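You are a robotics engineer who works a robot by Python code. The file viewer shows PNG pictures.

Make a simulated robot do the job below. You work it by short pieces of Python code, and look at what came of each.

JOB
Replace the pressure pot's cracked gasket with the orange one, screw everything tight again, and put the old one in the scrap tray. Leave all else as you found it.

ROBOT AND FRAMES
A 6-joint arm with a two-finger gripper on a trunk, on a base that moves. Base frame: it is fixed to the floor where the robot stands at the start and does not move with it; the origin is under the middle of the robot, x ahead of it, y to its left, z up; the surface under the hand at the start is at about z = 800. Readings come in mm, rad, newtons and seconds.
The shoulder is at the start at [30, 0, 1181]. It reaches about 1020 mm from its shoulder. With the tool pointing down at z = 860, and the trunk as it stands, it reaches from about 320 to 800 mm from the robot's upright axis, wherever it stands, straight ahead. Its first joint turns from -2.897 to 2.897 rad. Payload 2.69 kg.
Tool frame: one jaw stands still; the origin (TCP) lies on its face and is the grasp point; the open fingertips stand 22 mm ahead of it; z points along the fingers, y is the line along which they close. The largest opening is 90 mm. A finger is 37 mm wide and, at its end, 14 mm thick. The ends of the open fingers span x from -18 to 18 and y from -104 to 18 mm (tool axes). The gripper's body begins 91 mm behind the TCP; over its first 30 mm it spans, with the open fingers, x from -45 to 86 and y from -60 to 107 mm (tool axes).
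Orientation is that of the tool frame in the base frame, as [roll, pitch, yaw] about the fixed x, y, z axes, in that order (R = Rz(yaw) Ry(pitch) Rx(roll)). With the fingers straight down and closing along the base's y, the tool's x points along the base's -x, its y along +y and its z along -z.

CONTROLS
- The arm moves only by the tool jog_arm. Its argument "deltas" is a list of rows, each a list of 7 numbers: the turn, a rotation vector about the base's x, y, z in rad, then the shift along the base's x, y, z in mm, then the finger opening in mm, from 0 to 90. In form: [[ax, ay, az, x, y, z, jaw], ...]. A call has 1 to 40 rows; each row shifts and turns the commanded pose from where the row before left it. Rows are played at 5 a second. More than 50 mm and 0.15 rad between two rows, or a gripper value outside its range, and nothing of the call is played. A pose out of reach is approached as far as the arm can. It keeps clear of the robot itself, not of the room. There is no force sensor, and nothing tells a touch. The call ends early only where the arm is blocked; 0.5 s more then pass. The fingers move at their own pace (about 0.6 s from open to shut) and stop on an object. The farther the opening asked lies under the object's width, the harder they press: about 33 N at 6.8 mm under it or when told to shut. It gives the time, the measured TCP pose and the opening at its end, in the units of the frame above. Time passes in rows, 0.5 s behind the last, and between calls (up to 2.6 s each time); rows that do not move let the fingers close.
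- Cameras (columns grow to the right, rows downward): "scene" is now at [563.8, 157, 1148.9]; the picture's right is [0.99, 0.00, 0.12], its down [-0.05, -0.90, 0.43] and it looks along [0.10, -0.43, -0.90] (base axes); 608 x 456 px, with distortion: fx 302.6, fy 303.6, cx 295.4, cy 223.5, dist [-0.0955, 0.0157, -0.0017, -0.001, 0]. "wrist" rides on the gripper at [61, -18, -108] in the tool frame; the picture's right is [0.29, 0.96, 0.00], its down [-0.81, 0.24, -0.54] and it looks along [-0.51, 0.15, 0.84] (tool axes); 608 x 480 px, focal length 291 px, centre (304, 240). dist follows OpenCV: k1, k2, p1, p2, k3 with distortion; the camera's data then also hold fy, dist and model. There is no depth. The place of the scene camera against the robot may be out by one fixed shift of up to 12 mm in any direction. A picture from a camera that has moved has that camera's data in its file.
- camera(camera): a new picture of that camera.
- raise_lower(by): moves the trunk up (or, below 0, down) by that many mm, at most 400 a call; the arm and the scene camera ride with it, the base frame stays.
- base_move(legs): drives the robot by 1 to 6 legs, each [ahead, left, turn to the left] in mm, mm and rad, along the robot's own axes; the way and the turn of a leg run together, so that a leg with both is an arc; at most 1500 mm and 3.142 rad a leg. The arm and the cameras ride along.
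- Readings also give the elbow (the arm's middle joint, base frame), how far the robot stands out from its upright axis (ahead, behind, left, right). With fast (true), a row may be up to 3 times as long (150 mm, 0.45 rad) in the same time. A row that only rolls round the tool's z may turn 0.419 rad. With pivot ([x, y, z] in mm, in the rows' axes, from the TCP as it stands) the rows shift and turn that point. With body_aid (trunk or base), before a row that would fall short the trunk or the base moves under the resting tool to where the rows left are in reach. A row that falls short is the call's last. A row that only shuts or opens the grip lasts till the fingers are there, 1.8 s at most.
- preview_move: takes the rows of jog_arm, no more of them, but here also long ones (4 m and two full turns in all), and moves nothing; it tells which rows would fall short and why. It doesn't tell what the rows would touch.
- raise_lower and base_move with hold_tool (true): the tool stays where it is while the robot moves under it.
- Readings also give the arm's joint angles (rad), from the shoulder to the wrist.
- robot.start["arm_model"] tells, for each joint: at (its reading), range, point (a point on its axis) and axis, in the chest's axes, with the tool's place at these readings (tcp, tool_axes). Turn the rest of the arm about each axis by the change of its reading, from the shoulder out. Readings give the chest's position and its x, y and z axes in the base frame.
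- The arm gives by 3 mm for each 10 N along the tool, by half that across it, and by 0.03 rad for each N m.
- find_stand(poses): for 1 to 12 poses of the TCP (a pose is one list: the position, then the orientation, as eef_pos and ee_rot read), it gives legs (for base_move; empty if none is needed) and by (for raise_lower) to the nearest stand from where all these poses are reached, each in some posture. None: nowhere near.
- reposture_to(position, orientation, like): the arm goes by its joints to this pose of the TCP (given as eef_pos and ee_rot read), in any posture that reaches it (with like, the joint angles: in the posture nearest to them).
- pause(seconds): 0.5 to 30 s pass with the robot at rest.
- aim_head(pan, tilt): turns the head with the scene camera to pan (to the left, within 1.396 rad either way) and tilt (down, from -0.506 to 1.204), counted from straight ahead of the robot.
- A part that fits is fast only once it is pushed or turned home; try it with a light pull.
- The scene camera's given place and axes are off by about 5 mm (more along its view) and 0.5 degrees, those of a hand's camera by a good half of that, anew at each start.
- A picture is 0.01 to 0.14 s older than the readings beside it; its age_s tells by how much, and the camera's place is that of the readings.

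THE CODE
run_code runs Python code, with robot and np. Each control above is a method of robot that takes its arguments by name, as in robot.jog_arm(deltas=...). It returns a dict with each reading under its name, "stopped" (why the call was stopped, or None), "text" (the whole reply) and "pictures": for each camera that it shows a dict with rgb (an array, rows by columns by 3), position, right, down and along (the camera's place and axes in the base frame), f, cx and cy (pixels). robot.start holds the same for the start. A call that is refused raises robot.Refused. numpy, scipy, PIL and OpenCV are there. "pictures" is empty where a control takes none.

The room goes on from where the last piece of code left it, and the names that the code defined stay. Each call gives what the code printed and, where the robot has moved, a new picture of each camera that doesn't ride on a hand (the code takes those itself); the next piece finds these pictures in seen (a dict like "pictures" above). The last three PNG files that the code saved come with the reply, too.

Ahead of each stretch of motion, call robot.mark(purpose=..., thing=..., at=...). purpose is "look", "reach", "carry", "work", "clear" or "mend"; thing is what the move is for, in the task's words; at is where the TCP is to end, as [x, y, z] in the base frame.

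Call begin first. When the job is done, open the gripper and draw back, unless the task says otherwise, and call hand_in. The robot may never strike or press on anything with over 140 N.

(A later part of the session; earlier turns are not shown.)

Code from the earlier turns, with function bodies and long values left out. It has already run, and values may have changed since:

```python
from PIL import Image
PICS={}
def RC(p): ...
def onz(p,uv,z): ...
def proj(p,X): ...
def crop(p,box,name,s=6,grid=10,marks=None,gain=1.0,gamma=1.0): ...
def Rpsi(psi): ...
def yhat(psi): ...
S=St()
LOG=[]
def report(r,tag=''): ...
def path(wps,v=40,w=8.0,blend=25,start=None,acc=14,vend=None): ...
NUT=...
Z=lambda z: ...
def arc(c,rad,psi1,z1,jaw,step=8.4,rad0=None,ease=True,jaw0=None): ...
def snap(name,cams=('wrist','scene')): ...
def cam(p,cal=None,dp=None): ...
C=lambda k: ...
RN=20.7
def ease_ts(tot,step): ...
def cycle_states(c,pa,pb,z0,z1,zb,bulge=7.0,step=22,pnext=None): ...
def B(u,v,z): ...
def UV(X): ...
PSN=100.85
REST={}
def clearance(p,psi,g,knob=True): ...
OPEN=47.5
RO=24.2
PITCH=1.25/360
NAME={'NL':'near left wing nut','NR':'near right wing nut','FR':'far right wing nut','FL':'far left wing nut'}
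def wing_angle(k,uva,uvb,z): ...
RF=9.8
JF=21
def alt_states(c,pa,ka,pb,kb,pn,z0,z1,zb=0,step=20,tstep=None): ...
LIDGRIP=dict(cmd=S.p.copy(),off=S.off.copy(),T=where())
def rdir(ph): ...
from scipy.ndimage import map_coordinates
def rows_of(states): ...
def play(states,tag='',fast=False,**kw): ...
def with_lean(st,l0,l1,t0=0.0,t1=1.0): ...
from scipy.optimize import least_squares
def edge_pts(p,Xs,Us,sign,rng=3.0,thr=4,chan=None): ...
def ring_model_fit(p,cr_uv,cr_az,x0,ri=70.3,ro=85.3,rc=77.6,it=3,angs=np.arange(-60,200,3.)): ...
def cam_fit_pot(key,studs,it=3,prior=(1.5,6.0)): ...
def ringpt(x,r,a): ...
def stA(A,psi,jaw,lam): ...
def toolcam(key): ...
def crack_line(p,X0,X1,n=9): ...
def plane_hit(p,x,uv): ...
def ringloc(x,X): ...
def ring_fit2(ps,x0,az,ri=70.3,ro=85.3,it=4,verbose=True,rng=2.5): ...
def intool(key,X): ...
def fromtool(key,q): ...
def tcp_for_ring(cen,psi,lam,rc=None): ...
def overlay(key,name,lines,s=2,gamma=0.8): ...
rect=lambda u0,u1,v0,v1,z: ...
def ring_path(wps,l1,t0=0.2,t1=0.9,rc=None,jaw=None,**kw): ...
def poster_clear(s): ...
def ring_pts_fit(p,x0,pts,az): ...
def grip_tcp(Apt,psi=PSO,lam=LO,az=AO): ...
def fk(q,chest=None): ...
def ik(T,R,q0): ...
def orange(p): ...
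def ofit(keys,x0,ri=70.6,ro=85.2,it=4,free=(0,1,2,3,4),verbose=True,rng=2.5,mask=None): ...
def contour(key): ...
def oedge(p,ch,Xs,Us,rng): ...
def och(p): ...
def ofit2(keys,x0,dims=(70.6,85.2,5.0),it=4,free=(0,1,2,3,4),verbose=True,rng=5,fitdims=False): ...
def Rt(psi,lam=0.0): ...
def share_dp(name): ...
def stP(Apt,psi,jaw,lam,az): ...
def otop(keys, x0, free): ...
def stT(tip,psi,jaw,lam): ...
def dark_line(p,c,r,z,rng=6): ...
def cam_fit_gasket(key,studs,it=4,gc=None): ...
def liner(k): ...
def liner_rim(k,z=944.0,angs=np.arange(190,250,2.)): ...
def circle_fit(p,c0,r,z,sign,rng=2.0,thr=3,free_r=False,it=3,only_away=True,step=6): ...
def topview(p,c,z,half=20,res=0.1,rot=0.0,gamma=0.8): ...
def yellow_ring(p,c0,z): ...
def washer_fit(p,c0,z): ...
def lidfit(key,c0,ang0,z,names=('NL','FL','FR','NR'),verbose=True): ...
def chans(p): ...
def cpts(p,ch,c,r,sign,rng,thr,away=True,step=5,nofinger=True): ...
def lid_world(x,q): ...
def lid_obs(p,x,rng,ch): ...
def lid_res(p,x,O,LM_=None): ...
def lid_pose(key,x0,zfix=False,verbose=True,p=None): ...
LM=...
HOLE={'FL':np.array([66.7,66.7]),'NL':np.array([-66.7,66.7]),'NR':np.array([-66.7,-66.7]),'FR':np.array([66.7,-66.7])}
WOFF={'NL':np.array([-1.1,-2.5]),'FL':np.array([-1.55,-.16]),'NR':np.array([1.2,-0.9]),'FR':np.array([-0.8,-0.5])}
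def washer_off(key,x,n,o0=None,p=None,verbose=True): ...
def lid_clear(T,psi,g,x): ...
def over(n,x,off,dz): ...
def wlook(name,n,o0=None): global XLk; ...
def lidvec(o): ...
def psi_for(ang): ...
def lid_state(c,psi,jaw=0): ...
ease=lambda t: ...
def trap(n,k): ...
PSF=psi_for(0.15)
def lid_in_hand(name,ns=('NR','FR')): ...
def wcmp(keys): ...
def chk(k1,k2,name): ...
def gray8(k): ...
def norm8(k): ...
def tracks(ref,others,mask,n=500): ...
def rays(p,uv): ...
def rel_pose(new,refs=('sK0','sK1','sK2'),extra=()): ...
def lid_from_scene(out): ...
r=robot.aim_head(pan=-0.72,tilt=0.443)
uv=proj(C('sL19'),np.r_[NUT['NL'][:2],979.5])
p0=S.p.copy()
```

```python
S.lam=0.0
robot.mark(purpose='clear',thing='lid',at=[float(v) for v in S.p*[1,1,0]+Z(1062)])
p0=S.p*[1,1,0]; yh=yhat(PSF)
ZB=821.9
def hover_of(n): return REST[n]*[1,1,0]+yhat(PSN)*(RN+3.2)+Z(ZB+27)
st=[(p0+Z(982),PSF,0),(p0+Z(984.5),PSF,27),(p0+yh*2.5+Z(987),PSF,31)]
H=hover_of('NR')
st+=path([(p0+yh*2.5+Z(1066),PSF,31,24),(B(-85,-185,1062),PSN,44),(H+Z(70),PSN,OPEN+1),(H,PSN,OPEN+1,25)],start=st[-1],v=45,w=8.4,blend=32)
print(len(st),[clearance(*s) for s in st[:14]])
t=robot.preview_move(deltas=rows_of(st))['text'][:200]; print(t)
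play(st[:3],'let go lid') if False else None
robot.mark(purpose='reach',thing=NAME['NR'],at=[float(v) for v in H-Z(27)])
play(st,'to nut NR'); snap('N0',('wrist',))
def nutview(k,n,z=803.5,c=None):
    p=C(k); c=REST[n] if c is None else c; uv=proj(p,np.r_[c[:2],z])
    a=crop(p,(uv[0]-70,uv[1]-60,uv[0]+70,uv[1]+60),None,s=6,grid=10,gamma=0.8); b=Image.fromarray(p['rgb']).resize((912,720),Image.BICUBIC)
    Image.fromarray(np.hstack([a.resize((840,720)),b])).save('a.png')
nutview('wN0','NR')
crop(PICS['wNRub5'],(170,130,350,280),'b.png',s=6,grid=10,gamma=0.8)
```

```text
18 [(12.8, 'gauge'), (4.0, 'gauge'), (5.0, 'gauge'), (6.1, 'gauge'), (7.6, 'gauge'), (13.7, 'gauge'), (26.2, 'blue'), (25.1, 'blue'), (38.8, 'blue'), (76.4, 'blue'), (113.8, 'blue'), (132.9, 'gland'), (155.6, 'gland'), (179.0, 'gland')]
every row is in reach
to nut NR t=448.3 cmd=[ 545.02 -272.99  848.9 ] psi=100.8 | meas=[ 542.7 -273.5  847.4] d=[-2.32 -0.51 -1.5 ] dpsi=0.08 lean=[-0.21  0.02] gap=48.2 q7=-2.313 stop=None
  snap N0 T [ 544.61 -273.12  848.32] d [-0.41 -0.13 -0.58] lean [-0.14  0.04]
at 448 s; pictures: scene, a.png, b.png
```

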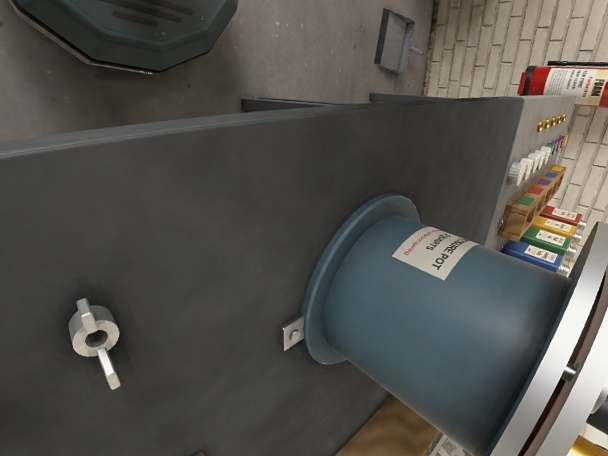

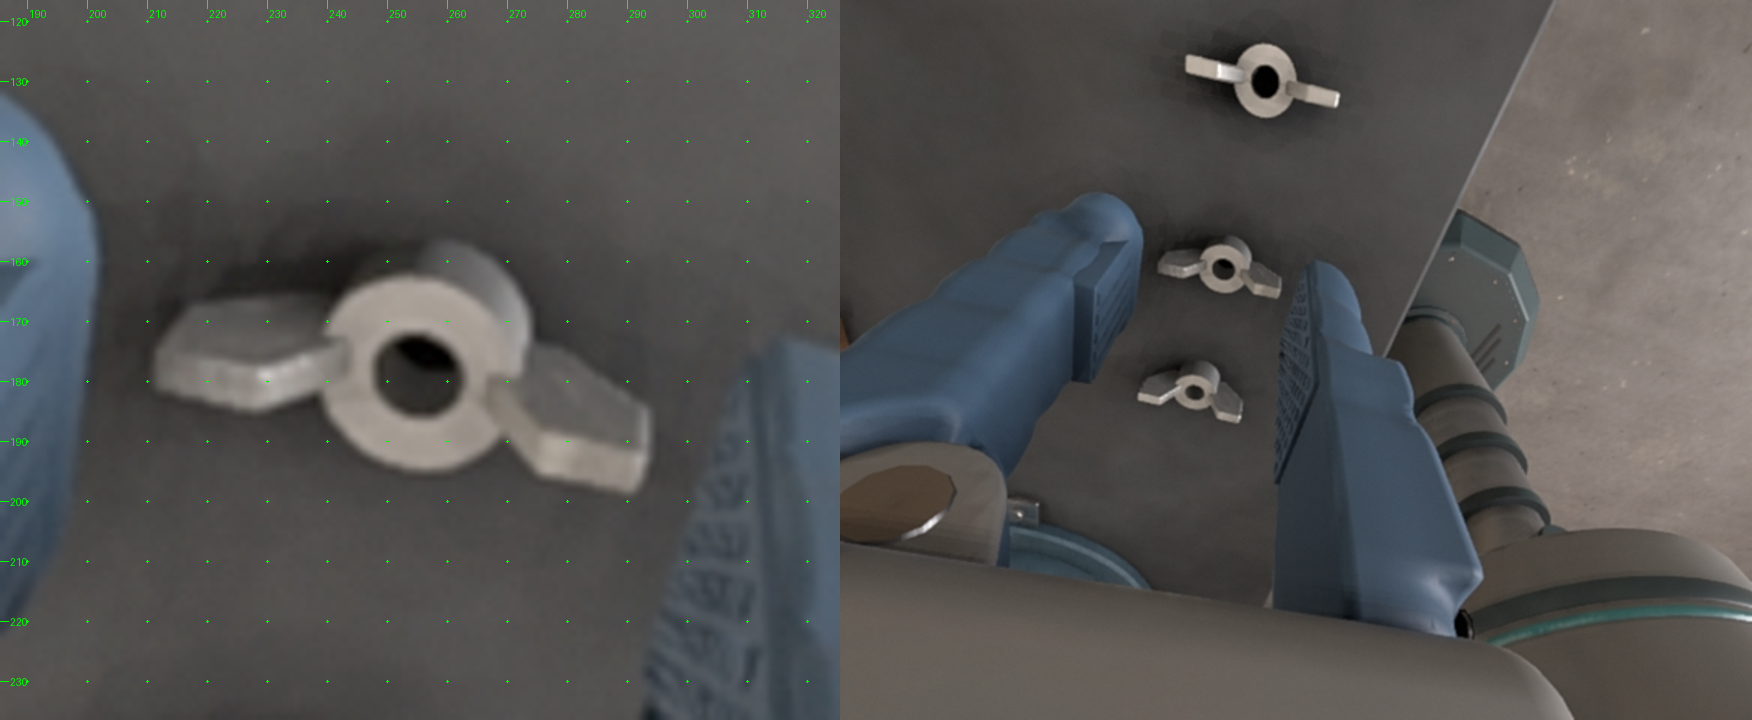

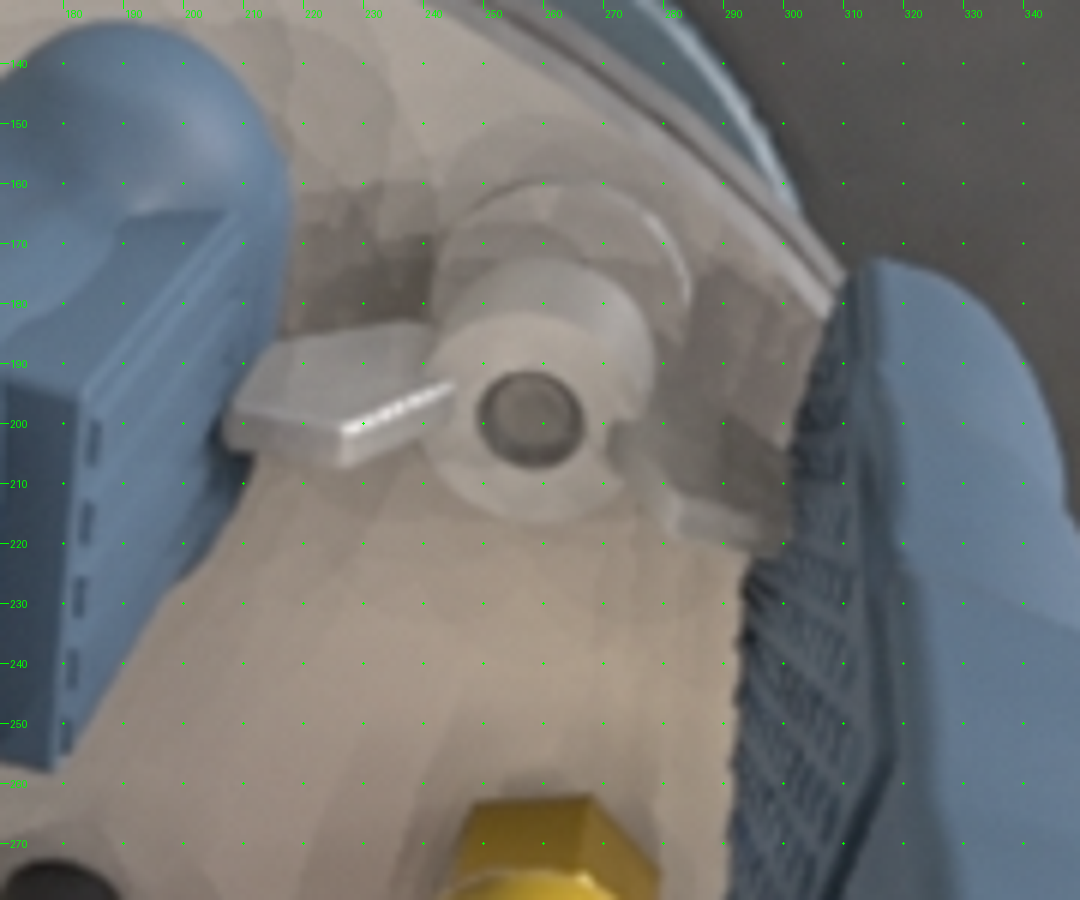

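```python
def hub_fit(p,c0,verbose=True,free_z=False):
    g=chans(p)['gray']; c=np.array(c0,float)
    for rng in (3,2,1.2):
        e2=cpts(p,g,c,4.15,1,rng,5,False,step=10)
        U=np.array([rdir(a) for a in np.arange(0,360,8.)]); d=c-p['position']; d[2]=0; ok=U@d/np.linalg.norm(d)>0.55
        e1=edge_pts(p,c+U[ok]*9.0,U[ok],-1,rng=rng*0.8,thr=3,chan=g)
        def f(y,det=False):
            r=[np.hypot(*(onz(p,e,c[2])[:,:2]-y[:2]).T)-rr if len(e) else np.zeros(0) for e,rr in ((e2,y[2]),(e1,y[2]*9/4.15))]; r[1]=r[1]*0.3
            return r if det else np.concatenate(r)
        o=least_squares(f,np.r_[c[:2],4.15],loss='cauchy',f_scale=0.2); c[:2]=o.x[:2]
    if verbose: print('  hub',c.round(2),UV(c).round(2),'r',o.x[2].round(2),[(len(r),round(float(np.median(np.abs(r))),2)) for r in f(o.x,True) if len(r)])
    return c
def wing_dir(p,c,z,psi0):
    """direction of the wings from the bright top faces"""
    g=chans(p)['gray']; best=[]
    for a in np.arange(-25,25.1,0.5):
        d=yhat(psi0+a); n=np.array([-d[1],d[0],0]); X=np.array([np.r_[c[:2],z]+d*s*r_+n*t for s in (1,-1) for r_ in (15,17,19) for t in (-1.2,0,1.2)]); uv=proj(p,X)
        X2=np.array([np.r_[c[:2],z]+d*s*r_+n*t for s in (1,-1) for r_ in (15,17,19) for t in (-3.2,3.2)]); u2=proj(p,X2)
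        best.append(map_coordinates(g,[uv[:,1],uv[:,0]],order=1).mean()-map_coordinates(g,[u2[:,1],u2[:,0]],order=1).mean())
    return psi0+np.arange(-25,25.1,0.5)[np.argmax(best)],max(best)
p=C('wN0'); c=hub_fit(p,REST['NR']); print(intool('wN0',c),wing_dir(p,c,815.3,PSN))
for n in ('FR','NL'):
    cc=hub_fit(p,REST[n]); print(n,cc-REST[n],wing_dir(p,cc,815.3,PSN))
print(wing_angle('wN0',np.array([211.5,179.]),np.array([292.5,195.5]),815.3))
print(c-REST['NR'])
```

```text
hub [ 568.68 -267.1   803.5 ] [ -81.52 -272.73  803.5 ] r 4.14 [(36, 0.04), (14, 0.07)]
[ -1.36 -24.87  44.76] (np.float64(104.35), np.float32(44.272026))
  hub [ 580.09 -326.78  803.5 ] [ -81.54 -333.5   803.5 ] r 4.17 [(36, 0.03), (10, 0.06)]
FR [ 0.88 -0.45  0.  ] (np.float64(105.85), np.float32(126.59206))
  hub [ 558.23 -208.99  803.5 ] [ -80.84 -213.69  803.5 ] r 4.12 [(36, 0.05), (14, 0.08)]
NL [0.79 1.61 0.  ] (np.float64(98.85), np.float32(49.174507))
(array([ 568.47, -267.36,  815.3 ]), np.float64(41.98818585763849), np.float64(14.923974199698456))
[0.18 1.39 0.  ]
at 448 s; pictures: none, as the robot has not moved
```

```python
def grab_nut(n,k,c,psi):
    dT=S.p-PICS[k]['T']; g=c*[1,1,0]+yhat(psi)*21.0+Z(c[2]+18.4)+dT
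    st=path([(g+yhat(psi)*2.8+Z(7),psi,OPEN),(g+yhat(psi)*2.2,psi,OPEN-0.5,6)],v=13,acc=8,blend=3)
    st+=[(g+yhat(psi)*0.6,psi,OPEN-4),(g,psi,40),(g,psi,32),(g,psi,32)]
    robot.mark(purpose='reach',thing=NAME[n],at=[float(v) for v in g])
    play(st,'grip '+n); snap('g'+n,('wrist',)); p=C('wg'+n); cc=hub_fit(p,PICS['wg'+n]['T']+PICS['wg'+n]['R']@[0,-21,18.2]); print('  hub in tool',intool('wg'+n,cc).round(2))
    nutview('wg'+n,n,c=cc,z=cc[2])
grab_nut('NR','wN0',c,104.4)
```

```text
grip NR t=450.8 cmd=[ 548.75 -272.19  822.48] psi=104.4 | meas=[ 549.4 -272.2  822.2] d=[ 0.65 -0.01 -0.28] dpsi=-0.26 lean=[-0.16  0.02] gap=39.9 q7=-2.36 stop=None
  snap gNR T [ 549.36 -271.43  822.39] d [ 0.62  0.76 -0.09] lean [-0.1   0.03]
  hub [ 569.58 -264.92  804.16] [ -80.22 -270.77  804.16] r 4.29 [(36, 0.13), (14, 0.05)]
  hub in tool [ -1.37 -21.23  18.2 ]
at 451 s; pictures: scene, a.png
```

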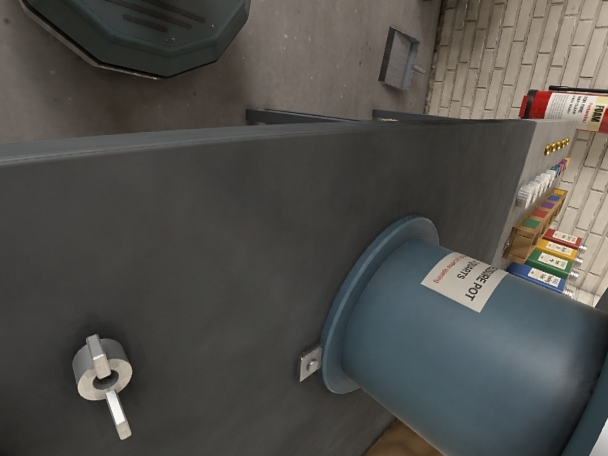

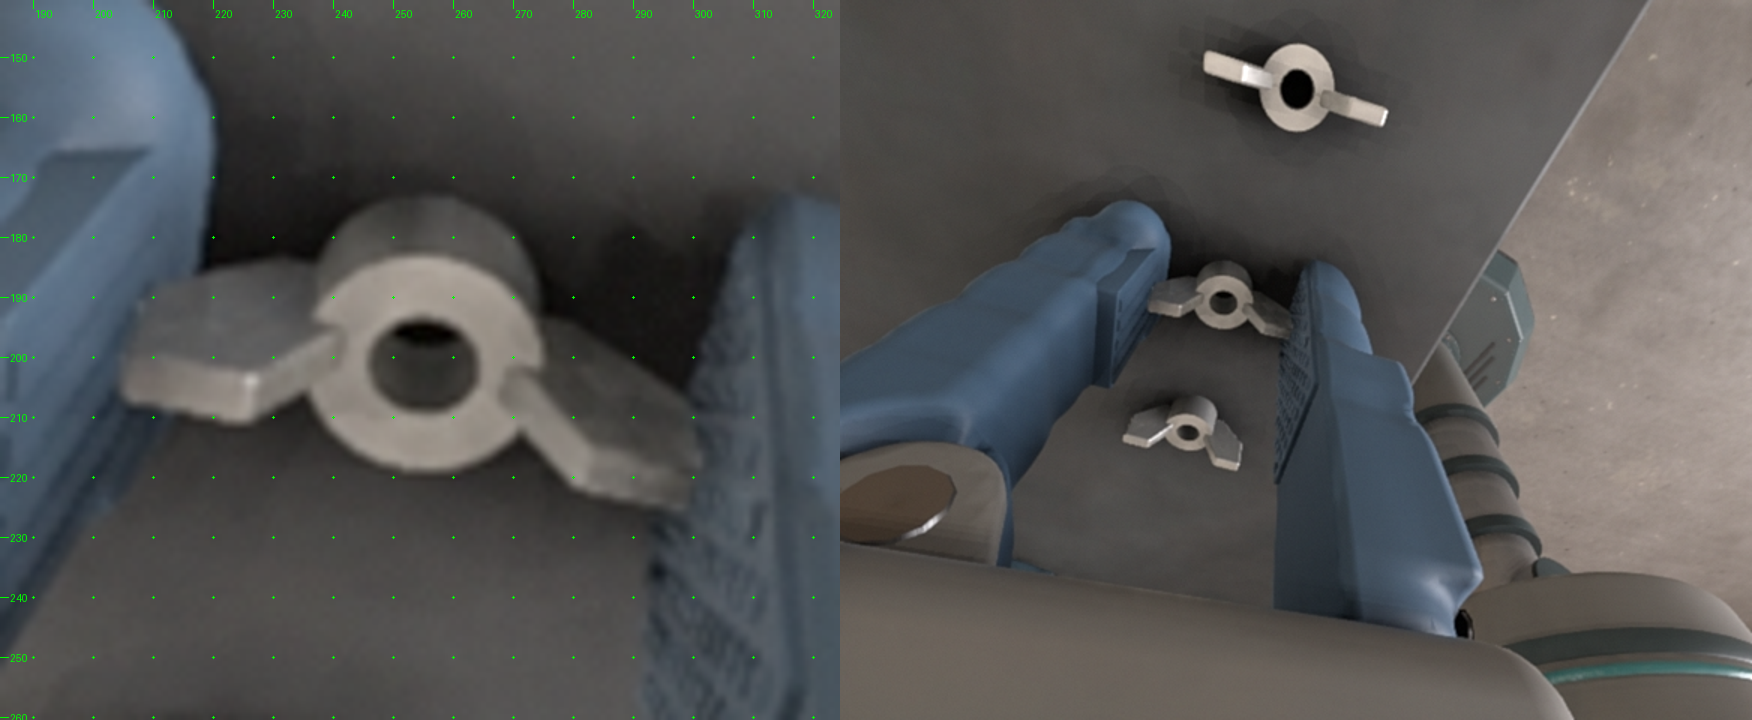

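```python
def nut_axis(k,c0,H=11.5,verbose=True,show=None):
    """hub top centre and bottom centre (world)"""
    p=C(k); g=chans(p)['gray']; ct=np.array(c0,float); cb=ct-Z(H)
    d=ct-p['position']; d[2]=0; d/=np.linalg.norm(d); U=np.array([rdir(a) for a in np.arange(0,360,6.)])
    def anyedge(X,Us,rng,thr):
        out=[]
        for x_,u_ in zip(X,Us):
            t=np.arange(-rng,rng+.01,0.05); uv=proj(p,x_+np.outer(t,u_)); v=map_coordinates(g,[uv[:,1],uv[:,0]],order=3); dd=np.abs(np.gradient(v))/0.05; i=np.argmax(dd)
            if dd[i]>thr and 2<i<len(t)-3: out.append(uv[i])
        return np.array(out).reshape(-1,2)
    ct=hub_fit(p,ct,verbose=False); cb=ct-Z(H)
    for rng in (2.2,1.6,1.0,0.8):
        n=(ct-cb)/np.linalg.norm(ct-cb); Up=U-np.outer(U@n,n); Up/=np.linalg.norm(Up,axis=1)[:,None]
        near=U@d<-0.35; far=U@d>0.72
        e1=anyedge(cb+Up[near]*9,Up[near],rng,2.5); e2=anyedge(cb+Up[far]*4.15,Up[far],min(rng,1.2),5)
        def f(y,det=False):
            cb_=np.r_[y,cb[2]]; n=(ct-cb_)/np.linalg.norm(ct-cb_); out=[]
            for e,rr in ((e1,9),(e2,4.15)):
                if not len(e): out.append(np.zeros(0)); continue
                D=rays(p,e)@RC(p); t=((cb_-p['position'])@n)/(D@n); out.append(np.linalg.norm(p['position']+D*t[:,None]-cb_,axis=1)-rr)
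            return out if det else np.concatenate(out)
        cb[:2]=least_squares(f,cb[:2],loss='cauchy',f_scale=0.15).x
    a,b=intool(k,ct),intool(k,cb); tl=np.degrees((b-a)[:2]/H)
    if verbose: print('  ',k,'top',a.round(2),'bottom',b.round(2),'tilt',tl.round(1),[(len(r),round(float(np.median(np.abs(r))),2)) for r in f(cb[:2],True) if len(r)])
    if show:
        uv=proj(p,ct); crop(p,(uv[0]-55,uv[1]-45,uv[0]+55,uv[1]+45),show,s=9,grid=0,gamma=0.7,marks=proj(p,np.r_[cb+Up[::2]*9,cb+Up[::4]*4.15,ct+Up[::2]*9]))
    return a,b
nut_axis('wN0',c,show='b.png')
P=PICS['wgNR']; nut_axis('wgNR',P['T']+P['R']@[-1,-21,17.5],show='a.png')
for k in ('wFRl','wFLl','wNRub5','w17_2'):
    P=PICS[k]; nut_axis(k,P['T']+P['R']@[0,-21,18.2])
```

```text
wN0 top [ -1.36 -24.88  44.76] bottom [ -1.04 -24.75  56.26] tilt [1.6 0.7] [(22, 0.21), (15, 0.07)]
   wgNR top [ -1.02 -21.21  17.5 ] bottom [ -0.03 -22.56  29.  ] tilt [ 5.  -6.7] [(23, 0.04), (2, 0.51)]
   wFRl top [  1.75 -20.04  18.2 ] bottom [  3.36 -21.06  29.69] tilt [ 8.  -5.1] [(16, 0.24), (8, 0.02)]
   wFLl top [ -2.65 -20.79  18.19] bottom [ -1.94 -21.73  29.69] tilt [ 3.6 -4.7] [(24, 0.06), (7, 0.37)]
   wNRub5 top [  0.06 -20.15  18.2 ] bottom [  0.42 -20.1   29.7 ] tilt [1.8 0.2] [(23, 0.04), (8, 0.13)]
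   w17_2 top [ -1.19 -20.79  18.2 ] bottom [ -1.21 -21.55  29.7 ] tilt [-0.1 -3.8] [(21, 0.06), (9, 0.18)]
at 451 s; pictures: b.png, a.png
```

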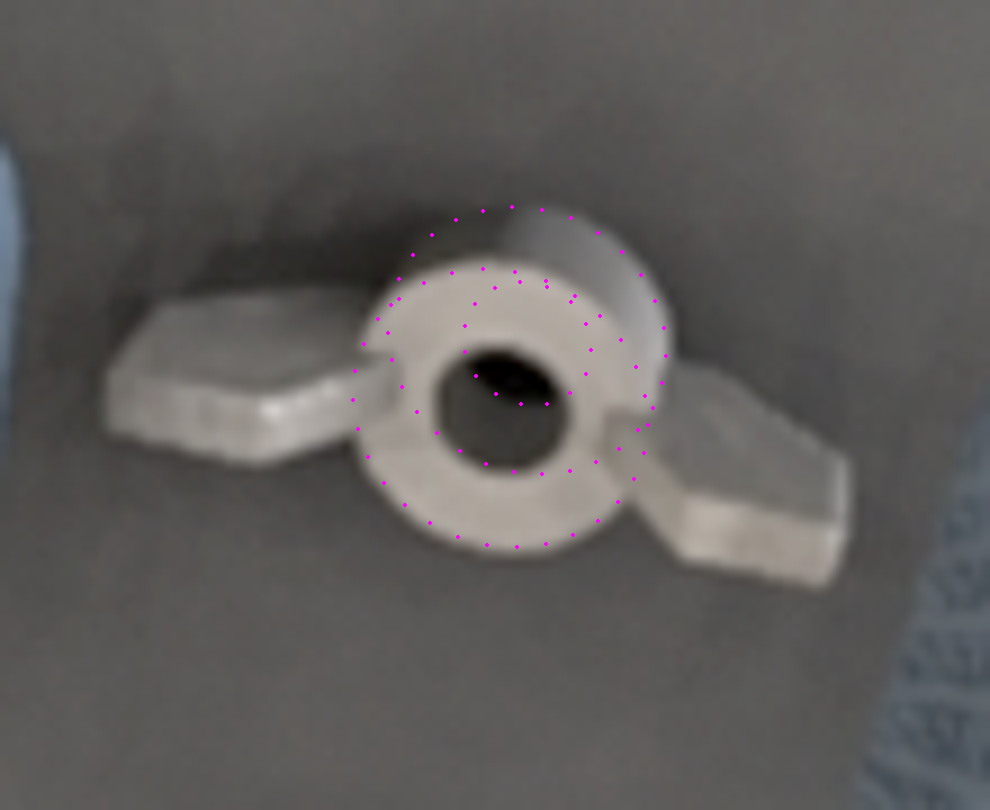

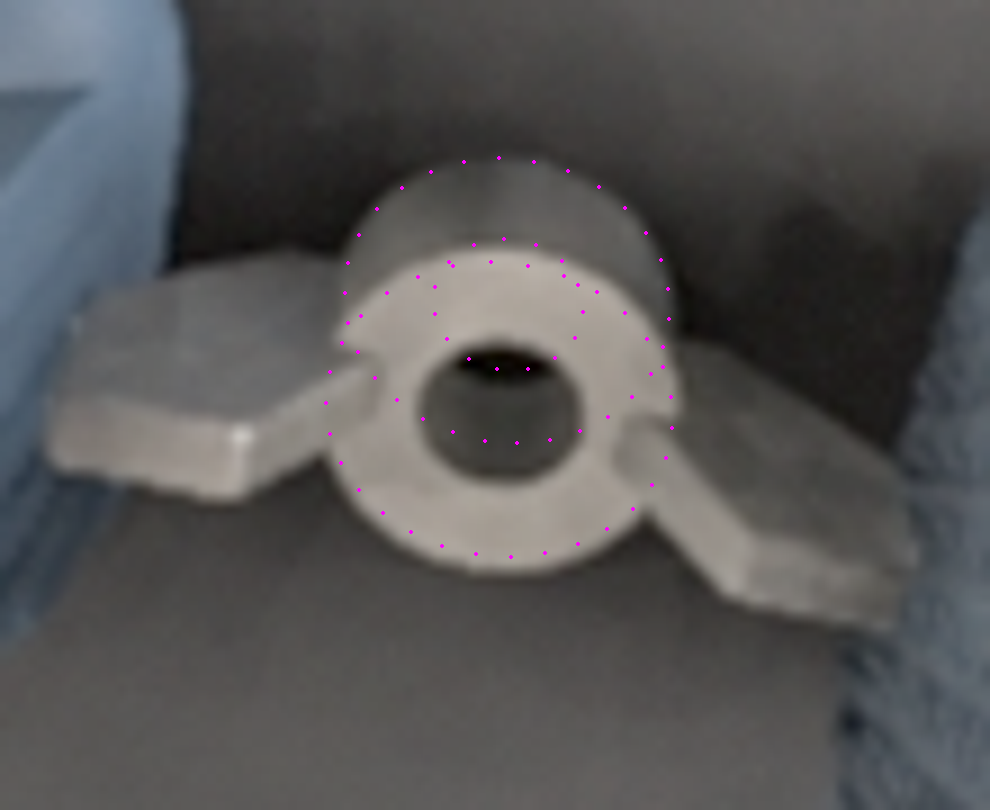

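```python
NM=dict(ro=9.3,ri=4.15,H=11.5)
def nut_fit(k,ct0,tilt0=(0,0),fitdims=False,zfix=False,show=None,verbose=True,wing=None):
    p=C(k); g=chans(p)['gray']; x=np.r_[ct0,tilt0,NM['ro'],NM['ri'],NM['H']].astype(float)
    d=x[:3]-p['position']; d[2]=0; d/=np.linalg.norm(d); U=np.array([rdir(a) for a in np.arange(0,360,5.)])
    wy=PICS[k]['R'][:,1] if wing is None else wing
    def nrm(x): n=np.array([x[3],x[4],1.]); return n/np.linalg.norm(n)
    def anyedge(X,Us,rng,thr):
        out=[]
        for x_,u_ in zip(X,Us):
            t=np.arange(-rng,rng+.01,0.05); uv=proj(p,x_+np.outer(t,u_)); v=map_coordinates(g,[uv[:,1],uv[:,0]],order=3); dd=np.abs(np.gradient(v))/0.05; i=np.argmax(dd)
            if dd[i]>thr and 2<i<len(t)-3: out.append(uv[i])
        return np.array(out).reshape(-1,2)
    free=[0,1]+([] if zfix else [2])+([5,6,7] if fitdims else [3,4])
    for rng in (1.6,1.3,1.0,0.8,0.7):
        n=nrm(x); Up=U-np.outer(U@n,n); Up/=np.linalg.norm(Up,axis=1)[:,None]; ct=x[:3]; cb=ct-n*x[7]; nw=np.abs(U@wy)<0.8
        sets=[(0,5,nw),(0,6,np.ones(len(U),bool)),(1,5,U@d<-0.3),(1,6,U@d>0.8)]; E=[]
        for lev,j,ok in sets:
            e=anyedge((cb if lev else ct)+Up[ok]*x[j],Up[ok],rng,2.5)
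            if len(e): E.append((lev,j,rays(p,e)@RC(p)))
        def f(y,det=False):
            xx=x.copy(); xx[free]=y; n=nrm(xx); out=[]
            for lev,j,D in E:
                c_=xx[:3]-n*xx[7]*lev; t=((c_-p['position'])@n)/(D@n); out.append(np.linalg.norm(p['position']+D*t[:,None]-c_,axis=1)-xx[j])
            return out if det else np.concatenate(out)
        x[free]=least_squares(f,x[free],loss='cauchy',f_scale=0.12).x
    n=nrm(x); a,b=intool(k,x[:3]),intool(k,x[:3]-n*x[7]); tl=np.degrees((b-a)[:2]/x[7])
    if verbose: print('  ',k,'top',a.round(2),'bottom',b.round(2),'tilt',tl.round(1),x[5:].round(2),[(len(r),round(float(np.median(np.abs(r))),2)) for r in f(x[free],True)])
    if show:
        uv=proj(p,x[:3]); crop(p,(uv[0]-55,uv[1]-45,uv[0]+55,uv[1]+45),show,s=9,grid=0,gamma=0.7,marks=proj(p,np.r_[cb+Up[::2]*x[5],cb+Up[::4]*x[6],ct+Up[::2]*x[5],ct+Up[::4]*x[6]]))
    return x,a,b
xs=[nut_fit('wN0',hub_fit(C('wN0'),REST[n],verbose=False),fitdims=True,zfix=True)[0] for n in ('NR','NL')]
m=np.mean(xs,0); NM.update(ro=m[5],ri=m[6],H=m[7]); print(NM)
_=nut_fit('wN0',c)
P=PICS['wgNR']; xg,a,b=nut_fit('wgNR',hub_fit(C('wgNR'),P['T']+P['R']@[-1,-21,16],verbose=False),tilt0=tuple(-(P['R']@[0.03,-0.11,0])[:2]),show='a.png')
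for z in (0,3,6): 
    p=C('wgNR'); zz=P['T'][2]-z; print(z,np.linalg.norm(onz(p,np.array([205.7,204.]),zz)-onz(p,np.array([300.5,221.5]),zz)))
```

```text
wN0 top [ -1.34 -24.86  44.76] bottom [ -1.32 -24.89  56.82] tilt [ 0.1 -0.1] [ 9.24  4.12 12.06] [(41, 0.04), (72, 0.03), (26, 0.08), (15, 0.03)]
   wN0 top [-60.36 -25.49  44.83] bottom [-60.35 -25.52  57.14] tilt [ 0.1 -0.1] [ 9.26  4.1  12.3 ] [(41, 0.08), (72, 0.04), (23, 0.06), (1, 0.33)]
{'ro': np.float64(9.250963185607139), 'ri': np.float64(4.108535411876192), 'H': np.float64(12.183844636984736)}
   wN0 top [ -1.4  -24.9   44.91] bottom [ -1.44 -24.78  57.1 ] tilt [-0.2  0.6] [ 9.25  4.11 12.18] [(41, 0.04), (72, 0.03), (27, 0.05), (15, 0.03)]
   wgNR top [ -0.09 -21.06  15.61] bottom [ -0.19 -22.52  27.71] tilt [-0.5 -6.8] [ 9.25  4.11 12.18] [(42, 0.05), (72, 0.07), (29, 0.05), (15, 0.05)]
0 39.661322149634806
3 40.75706054264059
6 41.85279893564627
at 451 s; pictures: a.png
```

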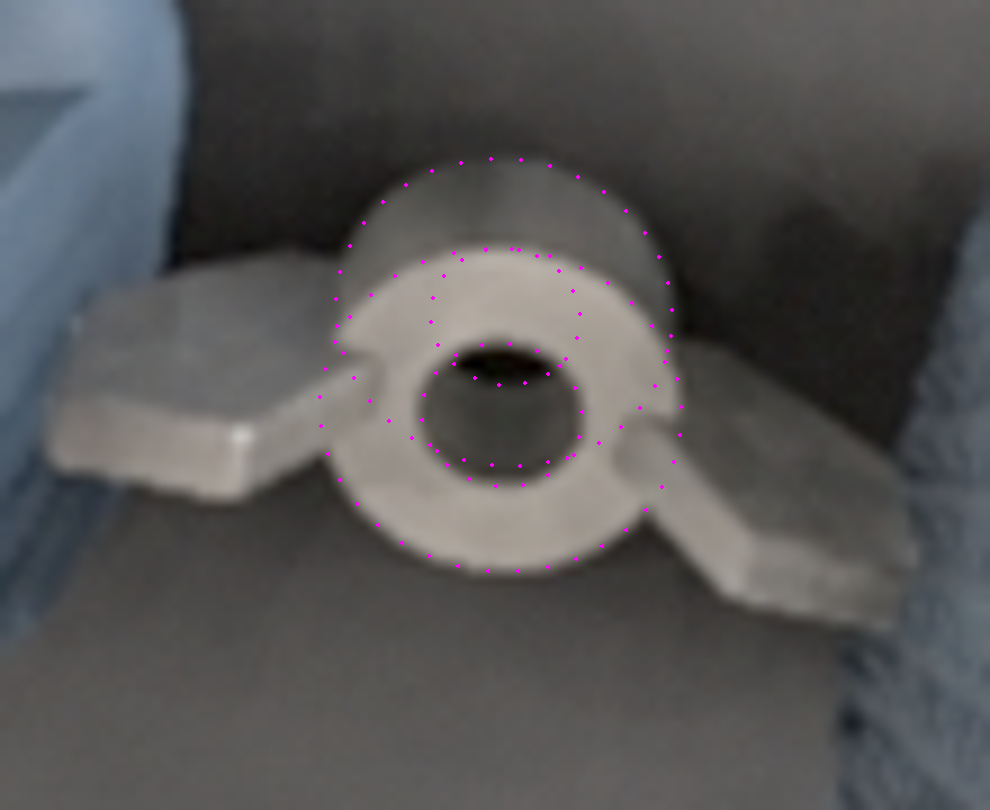

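```python
import inspect
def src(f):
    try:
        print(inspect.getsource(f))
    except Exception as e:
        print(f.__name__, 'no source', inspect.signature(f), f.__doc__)
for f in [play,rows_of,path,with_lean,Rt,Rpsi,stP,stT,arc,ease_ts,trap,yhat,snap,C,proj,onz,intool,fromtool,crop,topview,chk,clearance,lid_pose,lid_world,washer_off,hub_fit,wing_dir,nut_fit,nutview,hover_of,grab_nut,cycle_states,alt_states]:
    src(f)
print(S.p,S.psi,S.jaw,S.lam)
print(NUT,REST,NM,PITCH,RN,RO,OPEN,JF,RF)
```

```text
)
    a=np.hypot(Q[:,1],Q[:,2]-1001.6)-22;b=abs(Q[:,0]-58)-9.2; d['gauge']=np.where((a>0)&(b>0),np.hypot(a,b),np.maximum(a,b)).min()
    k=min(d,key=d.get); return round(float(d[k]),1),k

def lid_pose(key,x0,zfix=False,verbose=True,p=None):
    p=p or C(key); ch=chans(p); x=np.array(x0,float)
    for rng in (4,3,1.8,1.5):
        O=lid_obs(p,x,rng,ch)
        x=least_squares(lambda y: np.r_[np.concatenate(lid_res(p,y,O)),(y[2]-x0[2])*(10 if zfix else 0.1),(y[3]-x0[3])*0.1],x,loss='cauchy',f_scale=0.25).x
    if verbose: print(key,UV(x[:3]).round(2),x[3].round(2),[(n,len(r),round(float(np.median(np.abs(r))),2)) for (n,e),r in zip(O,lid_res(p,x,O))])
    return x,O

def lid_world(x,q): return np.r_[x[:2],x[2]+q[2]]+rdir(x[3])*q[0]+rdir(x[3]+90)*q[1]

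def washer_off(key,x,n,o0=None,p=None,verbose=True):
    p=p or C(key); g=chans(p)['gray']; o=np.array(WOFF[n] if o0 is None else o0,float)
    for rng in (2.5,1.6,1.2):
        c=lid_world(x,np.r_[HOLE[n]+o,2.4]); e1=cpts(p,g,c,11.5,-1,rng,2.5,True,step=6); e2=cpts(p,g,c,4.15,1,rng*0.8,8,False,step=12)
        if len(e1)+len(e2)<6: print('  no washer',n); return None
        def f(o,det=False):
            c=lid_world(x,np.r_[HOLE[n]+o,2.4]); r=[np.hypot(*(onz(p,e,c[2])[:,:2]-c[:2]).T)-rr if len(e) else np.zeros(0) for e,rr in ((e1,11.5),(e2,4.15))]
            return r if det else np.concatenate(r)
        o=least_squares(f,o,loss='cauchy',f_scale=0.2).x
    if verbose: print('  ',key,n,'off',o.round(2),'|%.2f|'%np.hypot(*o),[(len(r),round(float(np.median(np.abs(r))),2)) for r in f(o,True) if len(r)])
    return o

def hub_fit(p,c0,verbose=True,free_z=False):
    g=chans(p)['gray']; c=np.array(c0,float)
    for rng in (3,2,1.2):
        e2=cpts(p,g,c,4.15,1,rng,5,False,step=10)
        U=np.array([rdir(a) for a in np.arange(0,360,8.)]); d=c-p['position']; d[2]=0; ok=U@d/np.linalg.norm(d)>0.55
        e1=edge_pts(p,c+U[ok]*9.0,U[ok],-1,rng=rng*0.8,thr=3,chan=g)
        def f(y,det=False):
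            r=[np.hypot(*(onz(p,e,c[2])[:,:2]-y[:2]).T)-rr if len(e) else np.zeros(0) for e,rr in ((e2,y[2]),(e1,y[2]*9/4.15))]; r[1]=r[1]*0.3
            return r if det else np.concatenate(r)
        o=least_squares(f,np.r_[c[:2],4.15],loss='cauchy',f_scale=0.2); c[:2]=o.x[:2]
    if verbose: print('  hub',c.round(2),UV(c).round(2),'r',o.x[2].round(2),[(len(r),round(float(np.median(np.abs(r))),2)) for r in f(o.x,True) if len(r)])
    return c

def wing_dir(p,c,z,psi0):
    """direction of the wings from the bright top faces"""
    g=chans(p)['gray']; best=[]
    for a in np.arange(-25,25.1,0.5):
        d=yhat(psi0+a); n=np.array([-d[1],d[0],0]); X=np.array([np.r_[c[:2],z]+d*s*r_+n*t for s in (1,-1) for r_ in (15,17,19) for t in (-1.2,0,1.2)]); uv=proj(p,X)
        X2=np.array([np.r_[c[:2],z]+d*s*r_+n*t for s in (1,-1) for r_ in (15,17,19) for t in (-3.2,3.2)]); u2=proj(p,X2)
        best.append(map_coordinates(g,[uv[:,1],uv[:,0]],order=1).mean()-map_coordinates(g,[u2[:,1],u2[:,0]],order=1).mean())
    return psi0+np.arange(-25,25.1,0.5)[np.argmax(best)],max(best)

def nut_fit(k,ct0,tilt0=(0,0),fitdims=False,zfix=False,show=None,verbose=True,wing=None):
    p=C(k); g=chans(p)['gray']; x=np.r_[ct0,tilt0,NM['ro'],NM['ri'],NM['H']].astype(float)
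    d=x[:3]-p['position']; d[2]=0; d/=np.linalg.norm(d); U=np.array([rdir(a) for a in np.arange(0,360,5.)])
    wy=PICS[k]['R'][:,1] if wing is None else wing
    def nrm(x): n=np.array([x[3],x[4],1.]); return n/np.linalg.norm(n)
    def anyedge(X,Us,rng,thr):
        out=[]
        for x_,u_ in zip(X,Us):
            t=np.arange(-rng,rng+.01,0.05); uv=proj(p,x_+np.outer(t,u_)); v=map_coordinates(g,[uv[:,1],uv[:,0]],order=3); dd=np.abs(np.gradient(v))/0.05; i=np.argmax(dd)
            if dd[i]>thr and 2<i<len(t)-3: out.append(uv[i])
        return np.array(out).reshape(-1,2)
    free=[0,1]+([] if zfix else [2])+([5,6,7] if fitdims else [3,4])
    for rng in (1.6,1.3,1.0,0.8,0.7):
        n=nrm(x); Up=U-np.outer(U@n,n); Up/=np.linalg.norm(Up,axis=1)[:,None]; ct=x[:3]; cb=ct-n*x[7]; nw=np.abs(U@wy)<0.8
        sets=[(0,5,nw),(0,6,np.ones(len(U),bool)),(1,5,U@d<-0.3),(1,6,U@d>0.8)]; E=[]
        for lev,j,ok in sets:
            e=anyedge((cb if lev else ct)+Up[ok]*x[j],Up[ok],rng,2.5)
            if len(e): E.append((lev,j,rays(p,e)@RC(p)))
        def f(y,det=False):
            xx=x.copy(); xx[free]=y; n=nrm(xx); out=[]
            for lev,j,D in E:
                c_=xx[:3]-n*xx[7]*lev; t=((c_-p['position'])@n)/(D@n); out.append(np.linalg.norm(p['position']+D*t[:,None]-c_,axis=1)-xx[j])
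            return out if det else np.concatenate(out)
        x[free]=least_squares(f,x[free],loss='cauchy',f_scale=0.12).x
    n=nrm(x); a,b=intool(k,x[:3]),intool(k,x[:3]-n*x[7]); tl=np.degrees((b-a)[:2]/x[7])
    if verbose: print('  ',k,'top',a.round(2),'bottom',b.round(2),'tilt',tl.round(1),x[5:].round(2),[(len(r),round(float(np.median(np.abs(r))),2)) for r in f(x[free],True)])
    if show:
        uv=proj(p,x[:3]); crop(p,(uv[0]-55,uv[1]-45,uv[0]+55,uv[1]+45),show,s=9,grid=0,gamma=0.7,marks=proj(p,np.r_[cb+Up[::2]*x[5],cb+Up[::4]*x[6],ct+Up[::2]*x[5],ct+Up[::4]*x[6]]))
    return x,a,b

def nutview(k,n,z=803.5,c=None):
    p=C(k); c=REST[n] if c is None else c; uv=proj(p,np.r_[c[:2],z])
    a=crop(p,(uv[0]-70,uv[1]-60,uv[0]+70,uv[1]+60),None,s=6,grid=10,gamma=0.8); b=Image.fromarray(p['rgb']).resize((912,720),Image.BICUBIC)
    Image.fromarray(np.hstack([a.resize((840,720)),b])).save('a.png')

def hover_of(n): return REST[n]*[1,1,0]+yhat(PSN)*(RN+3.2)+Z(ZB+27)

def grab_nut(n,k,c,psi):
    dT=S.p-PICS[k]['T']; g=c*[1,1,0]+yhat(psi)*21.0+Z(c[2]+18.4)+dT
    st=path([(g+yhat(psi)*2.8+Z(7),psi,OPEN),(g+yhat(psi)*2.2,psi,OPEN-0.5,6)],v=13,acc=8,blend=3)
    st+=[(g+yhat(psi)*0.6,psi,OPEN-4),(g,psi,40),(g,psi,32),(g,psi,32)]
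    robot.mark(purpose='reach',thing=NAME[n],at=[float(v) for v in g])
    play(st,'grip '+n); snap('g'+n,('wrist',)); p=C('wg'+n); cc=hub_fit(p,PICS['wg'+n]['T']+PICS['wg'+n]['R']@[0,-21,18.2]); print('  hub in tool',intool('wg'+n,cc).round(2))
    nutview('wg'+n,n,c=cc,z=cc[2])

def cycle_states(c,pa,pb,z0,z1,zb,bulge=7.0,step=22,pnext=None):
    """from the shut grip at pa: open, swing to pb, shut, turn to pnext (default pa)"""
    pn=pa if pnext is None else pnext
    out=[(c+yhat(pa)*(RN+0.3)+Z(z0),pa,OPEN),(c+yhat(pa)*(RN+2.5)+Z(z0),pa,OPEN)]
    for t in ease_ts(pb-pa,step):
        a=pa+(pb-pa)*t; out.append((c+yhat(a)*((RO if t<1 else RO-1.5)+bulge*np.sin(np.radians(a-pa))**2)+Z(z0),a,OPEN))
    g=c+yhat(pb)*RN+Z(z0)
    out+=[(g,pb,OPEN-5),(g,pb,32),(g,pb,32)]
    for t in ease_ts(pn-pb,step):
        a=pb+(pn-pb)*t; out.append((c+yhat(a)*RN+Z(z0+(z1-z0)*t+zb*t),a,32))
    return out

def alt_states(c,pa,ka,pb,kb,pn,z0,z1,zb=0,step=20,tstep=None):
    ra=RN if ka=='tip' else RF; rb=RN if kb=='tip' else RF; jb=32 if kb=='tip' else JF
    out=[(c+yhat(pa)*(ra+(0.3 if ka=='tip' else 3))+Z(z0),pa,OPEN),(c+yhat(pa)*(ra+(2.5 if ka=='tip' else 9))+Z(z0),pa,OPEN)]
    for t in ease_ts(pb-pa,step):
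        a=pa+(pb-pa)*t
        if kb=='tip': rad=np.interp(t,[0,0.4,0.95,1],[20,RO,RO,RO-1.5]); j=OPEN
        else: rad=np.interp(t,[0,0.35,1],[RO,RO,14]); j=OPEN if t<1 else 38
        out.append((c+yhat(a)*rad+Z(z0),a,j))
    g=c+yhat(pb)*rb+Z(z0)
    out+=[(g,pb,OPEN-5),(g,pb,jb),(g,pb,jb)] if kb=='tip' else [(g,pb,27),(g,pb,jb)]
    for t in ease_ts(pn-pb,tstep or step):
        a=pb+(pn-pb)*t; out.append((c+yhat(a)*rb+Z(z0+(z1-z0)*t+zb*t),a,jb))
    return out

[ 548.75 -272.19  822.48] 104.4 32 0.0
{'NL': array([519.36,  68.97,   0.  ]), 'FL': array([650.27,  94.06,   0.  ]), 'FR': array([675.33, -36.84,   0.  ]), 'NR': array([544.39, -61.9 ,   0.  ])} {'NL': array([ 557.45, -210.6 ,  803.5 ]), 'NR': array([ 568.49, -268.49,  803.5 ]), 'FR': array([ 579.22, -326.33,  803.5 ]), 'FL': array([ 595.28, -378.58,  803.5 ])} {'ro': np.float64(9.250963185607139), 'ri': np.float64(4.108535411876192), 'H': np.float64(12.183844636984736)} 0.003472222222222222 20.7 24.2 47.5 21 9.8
at 451 s; pictures: none, as the robot has not moved
```

```python
Image.fromarray(PICS['wgNR']['rgb']).resize((1216,960),Image.BICUBIC).save('a.png')
Image.fromarray(PICS['wL20']['rgb']).resize((1216,960),Image.BICUBIC).save('b.png')
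Image.fromarray(PICS['wNRu1']['rgb']).resize((1216,960),Image.BICUBIC).save('c.png')
for l in LOG[3:60]: print(l['tag'],l['t'],l['cmd'].round(1),round(float(l['psi']),1),(l['T']-l['cmd']).round(1),round(l['mpsi']-l['psi'],1),l['gap'])
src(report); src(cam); print(LM); print(HOLE,WOFF)
```

```text
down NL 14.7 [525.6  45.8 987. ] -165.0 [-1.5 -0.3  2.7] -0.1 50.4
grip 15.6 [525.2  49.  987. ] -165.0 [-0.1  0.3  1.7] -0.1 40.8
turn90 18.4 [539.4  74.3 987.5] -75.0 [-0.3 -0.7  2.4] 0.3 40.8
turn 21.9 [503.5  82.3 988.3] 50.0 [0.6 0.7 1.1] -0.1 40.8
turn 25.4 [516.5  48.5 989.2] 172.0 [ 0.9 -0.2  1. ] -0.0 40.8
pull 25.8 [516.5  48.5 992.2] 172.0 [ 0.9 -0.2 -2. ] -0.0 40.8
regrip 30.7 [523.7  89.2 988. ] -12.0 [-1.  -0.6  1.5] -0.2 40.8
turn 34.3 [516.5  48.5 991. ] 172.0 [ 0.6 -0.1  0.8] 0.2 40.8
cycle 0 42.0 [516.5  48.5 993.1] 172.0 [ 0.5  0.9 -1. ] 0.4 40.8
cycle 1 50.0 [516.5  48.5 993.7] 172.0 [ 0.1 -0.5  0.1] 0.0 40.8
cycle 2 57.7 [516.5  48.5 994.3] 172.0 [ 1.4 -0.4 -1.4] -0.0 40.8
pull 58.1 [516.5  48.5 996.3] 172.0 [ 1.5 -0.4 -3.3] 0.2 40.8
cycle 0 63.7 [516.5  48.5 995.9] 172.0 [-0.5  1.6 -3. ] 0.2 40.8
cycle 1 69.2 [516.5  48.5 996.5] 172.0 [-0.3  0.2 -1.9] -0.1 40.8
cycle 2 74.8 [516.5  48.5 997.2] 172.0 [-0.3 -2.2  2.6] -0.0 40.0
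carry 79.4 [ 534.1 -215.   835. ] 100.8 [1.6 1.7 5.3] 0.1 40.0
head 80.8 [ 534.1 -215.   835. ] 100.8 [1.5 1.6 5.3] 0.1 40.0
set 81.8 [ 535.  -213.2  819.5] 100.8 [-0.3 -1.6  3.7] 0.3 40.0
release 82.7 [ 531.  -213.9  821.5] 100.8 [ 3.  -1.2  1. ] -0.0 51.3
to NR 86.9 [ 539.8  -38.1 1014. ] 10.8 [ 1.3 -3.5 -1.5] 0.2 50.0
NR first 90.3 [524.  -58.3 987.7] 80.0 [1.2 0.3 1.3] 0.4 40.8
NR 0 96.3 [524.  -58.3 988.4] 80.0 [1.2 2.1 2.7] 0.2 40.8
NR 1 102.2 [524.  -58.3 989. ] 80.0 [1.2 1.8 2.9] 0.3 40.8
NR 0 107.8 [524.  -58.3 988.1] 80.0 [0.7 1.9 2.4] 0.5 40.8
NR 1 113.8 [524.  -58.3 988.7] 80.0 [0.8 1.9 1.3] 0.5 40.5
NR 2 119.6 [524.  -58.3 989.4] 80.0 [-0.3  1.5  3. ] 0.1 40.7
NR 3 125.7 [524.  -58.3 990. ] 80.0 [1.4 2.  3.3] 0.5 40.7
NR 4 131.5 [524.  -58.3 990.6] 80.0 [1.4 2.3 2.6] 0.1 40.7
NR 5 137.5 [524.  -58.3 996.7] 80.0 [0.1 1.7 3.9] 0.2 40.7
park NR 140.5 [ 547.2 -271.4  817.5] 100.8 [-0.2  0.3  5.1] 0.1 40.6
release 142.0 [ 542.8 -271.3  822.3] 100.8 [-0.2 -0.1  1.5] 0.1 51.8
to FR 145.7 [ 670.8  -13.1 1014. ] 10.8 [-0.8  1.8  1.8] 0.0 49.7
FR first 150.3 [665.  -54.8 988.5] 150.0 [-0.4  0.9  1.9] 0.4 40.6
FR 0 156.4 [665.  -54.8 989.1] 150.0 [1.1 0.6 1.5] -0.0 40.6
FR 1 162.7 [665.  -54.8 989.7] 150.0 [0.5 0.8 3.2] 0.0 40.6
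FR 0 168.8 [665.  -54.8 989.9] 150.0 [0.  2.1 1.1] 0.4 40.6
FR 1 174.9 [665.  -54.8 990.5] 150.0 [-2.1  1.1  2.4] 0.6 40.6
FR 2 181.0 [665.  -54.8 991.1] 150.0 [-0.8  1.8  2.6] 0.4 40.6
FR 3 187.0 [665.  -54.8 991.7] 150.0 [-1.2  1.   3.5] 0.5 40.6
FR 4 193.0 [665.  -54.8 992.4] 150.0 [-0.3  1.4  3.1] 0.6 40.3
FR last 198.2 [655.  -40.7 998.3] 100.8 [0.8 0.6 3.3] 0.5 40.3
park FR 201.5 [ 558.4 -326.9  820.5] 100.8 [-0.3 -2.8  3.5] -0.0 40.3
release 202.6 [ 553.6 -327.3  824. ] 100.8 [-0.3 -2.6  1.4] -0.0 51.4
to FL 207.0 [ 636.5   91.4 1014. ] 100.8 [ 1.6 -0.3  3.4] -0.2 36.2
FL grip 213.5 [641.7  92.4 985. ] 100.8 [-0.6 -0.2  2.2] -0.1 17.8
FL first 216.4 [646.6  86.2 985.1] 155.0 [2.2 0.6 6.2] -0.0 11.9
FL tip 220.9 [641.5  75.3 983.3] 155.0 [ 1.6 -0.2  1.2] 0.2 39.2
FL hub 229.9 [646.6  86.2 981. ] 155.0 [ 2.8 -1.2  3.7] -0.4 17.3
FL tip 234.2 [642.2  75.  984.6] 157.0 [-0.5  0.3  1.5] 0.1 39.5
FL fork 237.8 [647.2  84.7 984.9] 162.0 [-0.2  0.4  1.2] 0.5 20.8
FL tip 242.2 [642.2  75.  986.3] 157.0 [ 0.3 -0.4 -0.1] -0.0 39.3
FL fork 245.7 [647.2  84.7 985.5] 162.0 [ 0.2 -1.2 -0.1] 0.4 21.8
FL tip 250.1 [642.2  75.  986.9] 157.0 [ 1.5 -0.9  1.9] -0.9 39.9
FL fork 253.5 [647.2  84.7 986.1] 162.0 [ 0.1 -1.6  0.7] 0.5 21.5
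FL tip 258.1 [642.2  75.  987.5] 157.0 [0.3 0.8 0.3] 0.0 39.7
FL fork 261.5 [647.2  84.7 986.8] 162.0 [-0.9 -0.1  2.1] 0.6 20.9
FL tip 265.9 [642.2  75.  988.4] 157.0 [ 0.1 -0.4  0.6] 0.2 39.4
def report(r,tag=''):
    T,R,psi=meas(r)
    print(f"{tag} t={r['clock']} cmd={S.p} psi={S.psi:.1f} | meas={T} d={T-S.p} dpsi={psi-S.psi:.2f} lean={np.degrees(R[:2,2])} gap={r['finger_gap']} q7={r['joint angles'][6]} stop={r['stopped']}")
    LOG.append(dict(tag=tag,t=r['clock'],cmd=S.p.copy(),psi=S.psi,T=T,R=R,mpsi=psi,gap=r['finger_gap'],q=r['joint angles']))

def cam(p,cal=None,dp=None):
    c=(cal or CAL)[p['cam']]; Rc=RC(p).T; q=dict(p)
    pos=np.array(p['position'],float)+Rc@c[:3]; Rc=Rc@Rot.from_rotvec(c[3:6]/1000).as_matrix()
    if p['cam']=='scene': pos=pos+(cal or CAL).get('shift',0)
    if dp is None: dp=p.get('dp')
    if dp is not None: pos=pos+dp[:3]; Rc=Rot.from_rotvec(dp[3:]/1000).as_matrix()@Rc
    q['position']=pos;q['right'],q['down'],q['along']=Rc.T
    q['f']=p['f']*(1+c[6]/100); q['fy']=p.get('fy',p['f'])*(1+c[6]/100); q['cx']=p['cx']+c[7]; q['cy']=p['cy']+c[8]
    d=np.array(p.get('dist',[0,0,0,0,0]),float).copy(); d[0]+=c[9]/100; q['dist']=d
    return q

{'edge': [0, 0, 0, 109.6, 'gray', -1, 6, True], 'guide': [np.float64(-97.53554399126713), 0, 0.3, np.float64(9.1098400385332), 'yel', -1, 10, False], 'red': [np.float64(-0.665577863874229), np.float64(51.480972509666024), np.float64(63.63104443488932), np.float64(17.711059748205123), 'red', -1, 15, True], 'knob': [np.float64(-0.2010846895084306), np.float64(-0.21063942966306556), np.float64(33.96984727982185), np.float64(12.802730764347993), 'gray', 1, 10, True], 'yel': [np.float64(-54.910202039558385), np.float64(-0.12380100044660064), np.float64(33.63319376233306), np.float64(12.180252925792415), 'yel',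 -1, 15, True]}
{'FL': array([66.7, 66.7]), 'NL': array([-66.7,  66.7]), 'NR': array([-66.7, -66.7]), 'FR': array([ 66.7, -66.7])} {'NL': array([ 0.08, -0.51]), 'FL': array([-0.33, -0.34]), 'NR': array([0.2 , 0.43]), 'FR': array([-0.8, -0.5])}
at 451 s; pictures: a.png, b.png, c.png
```

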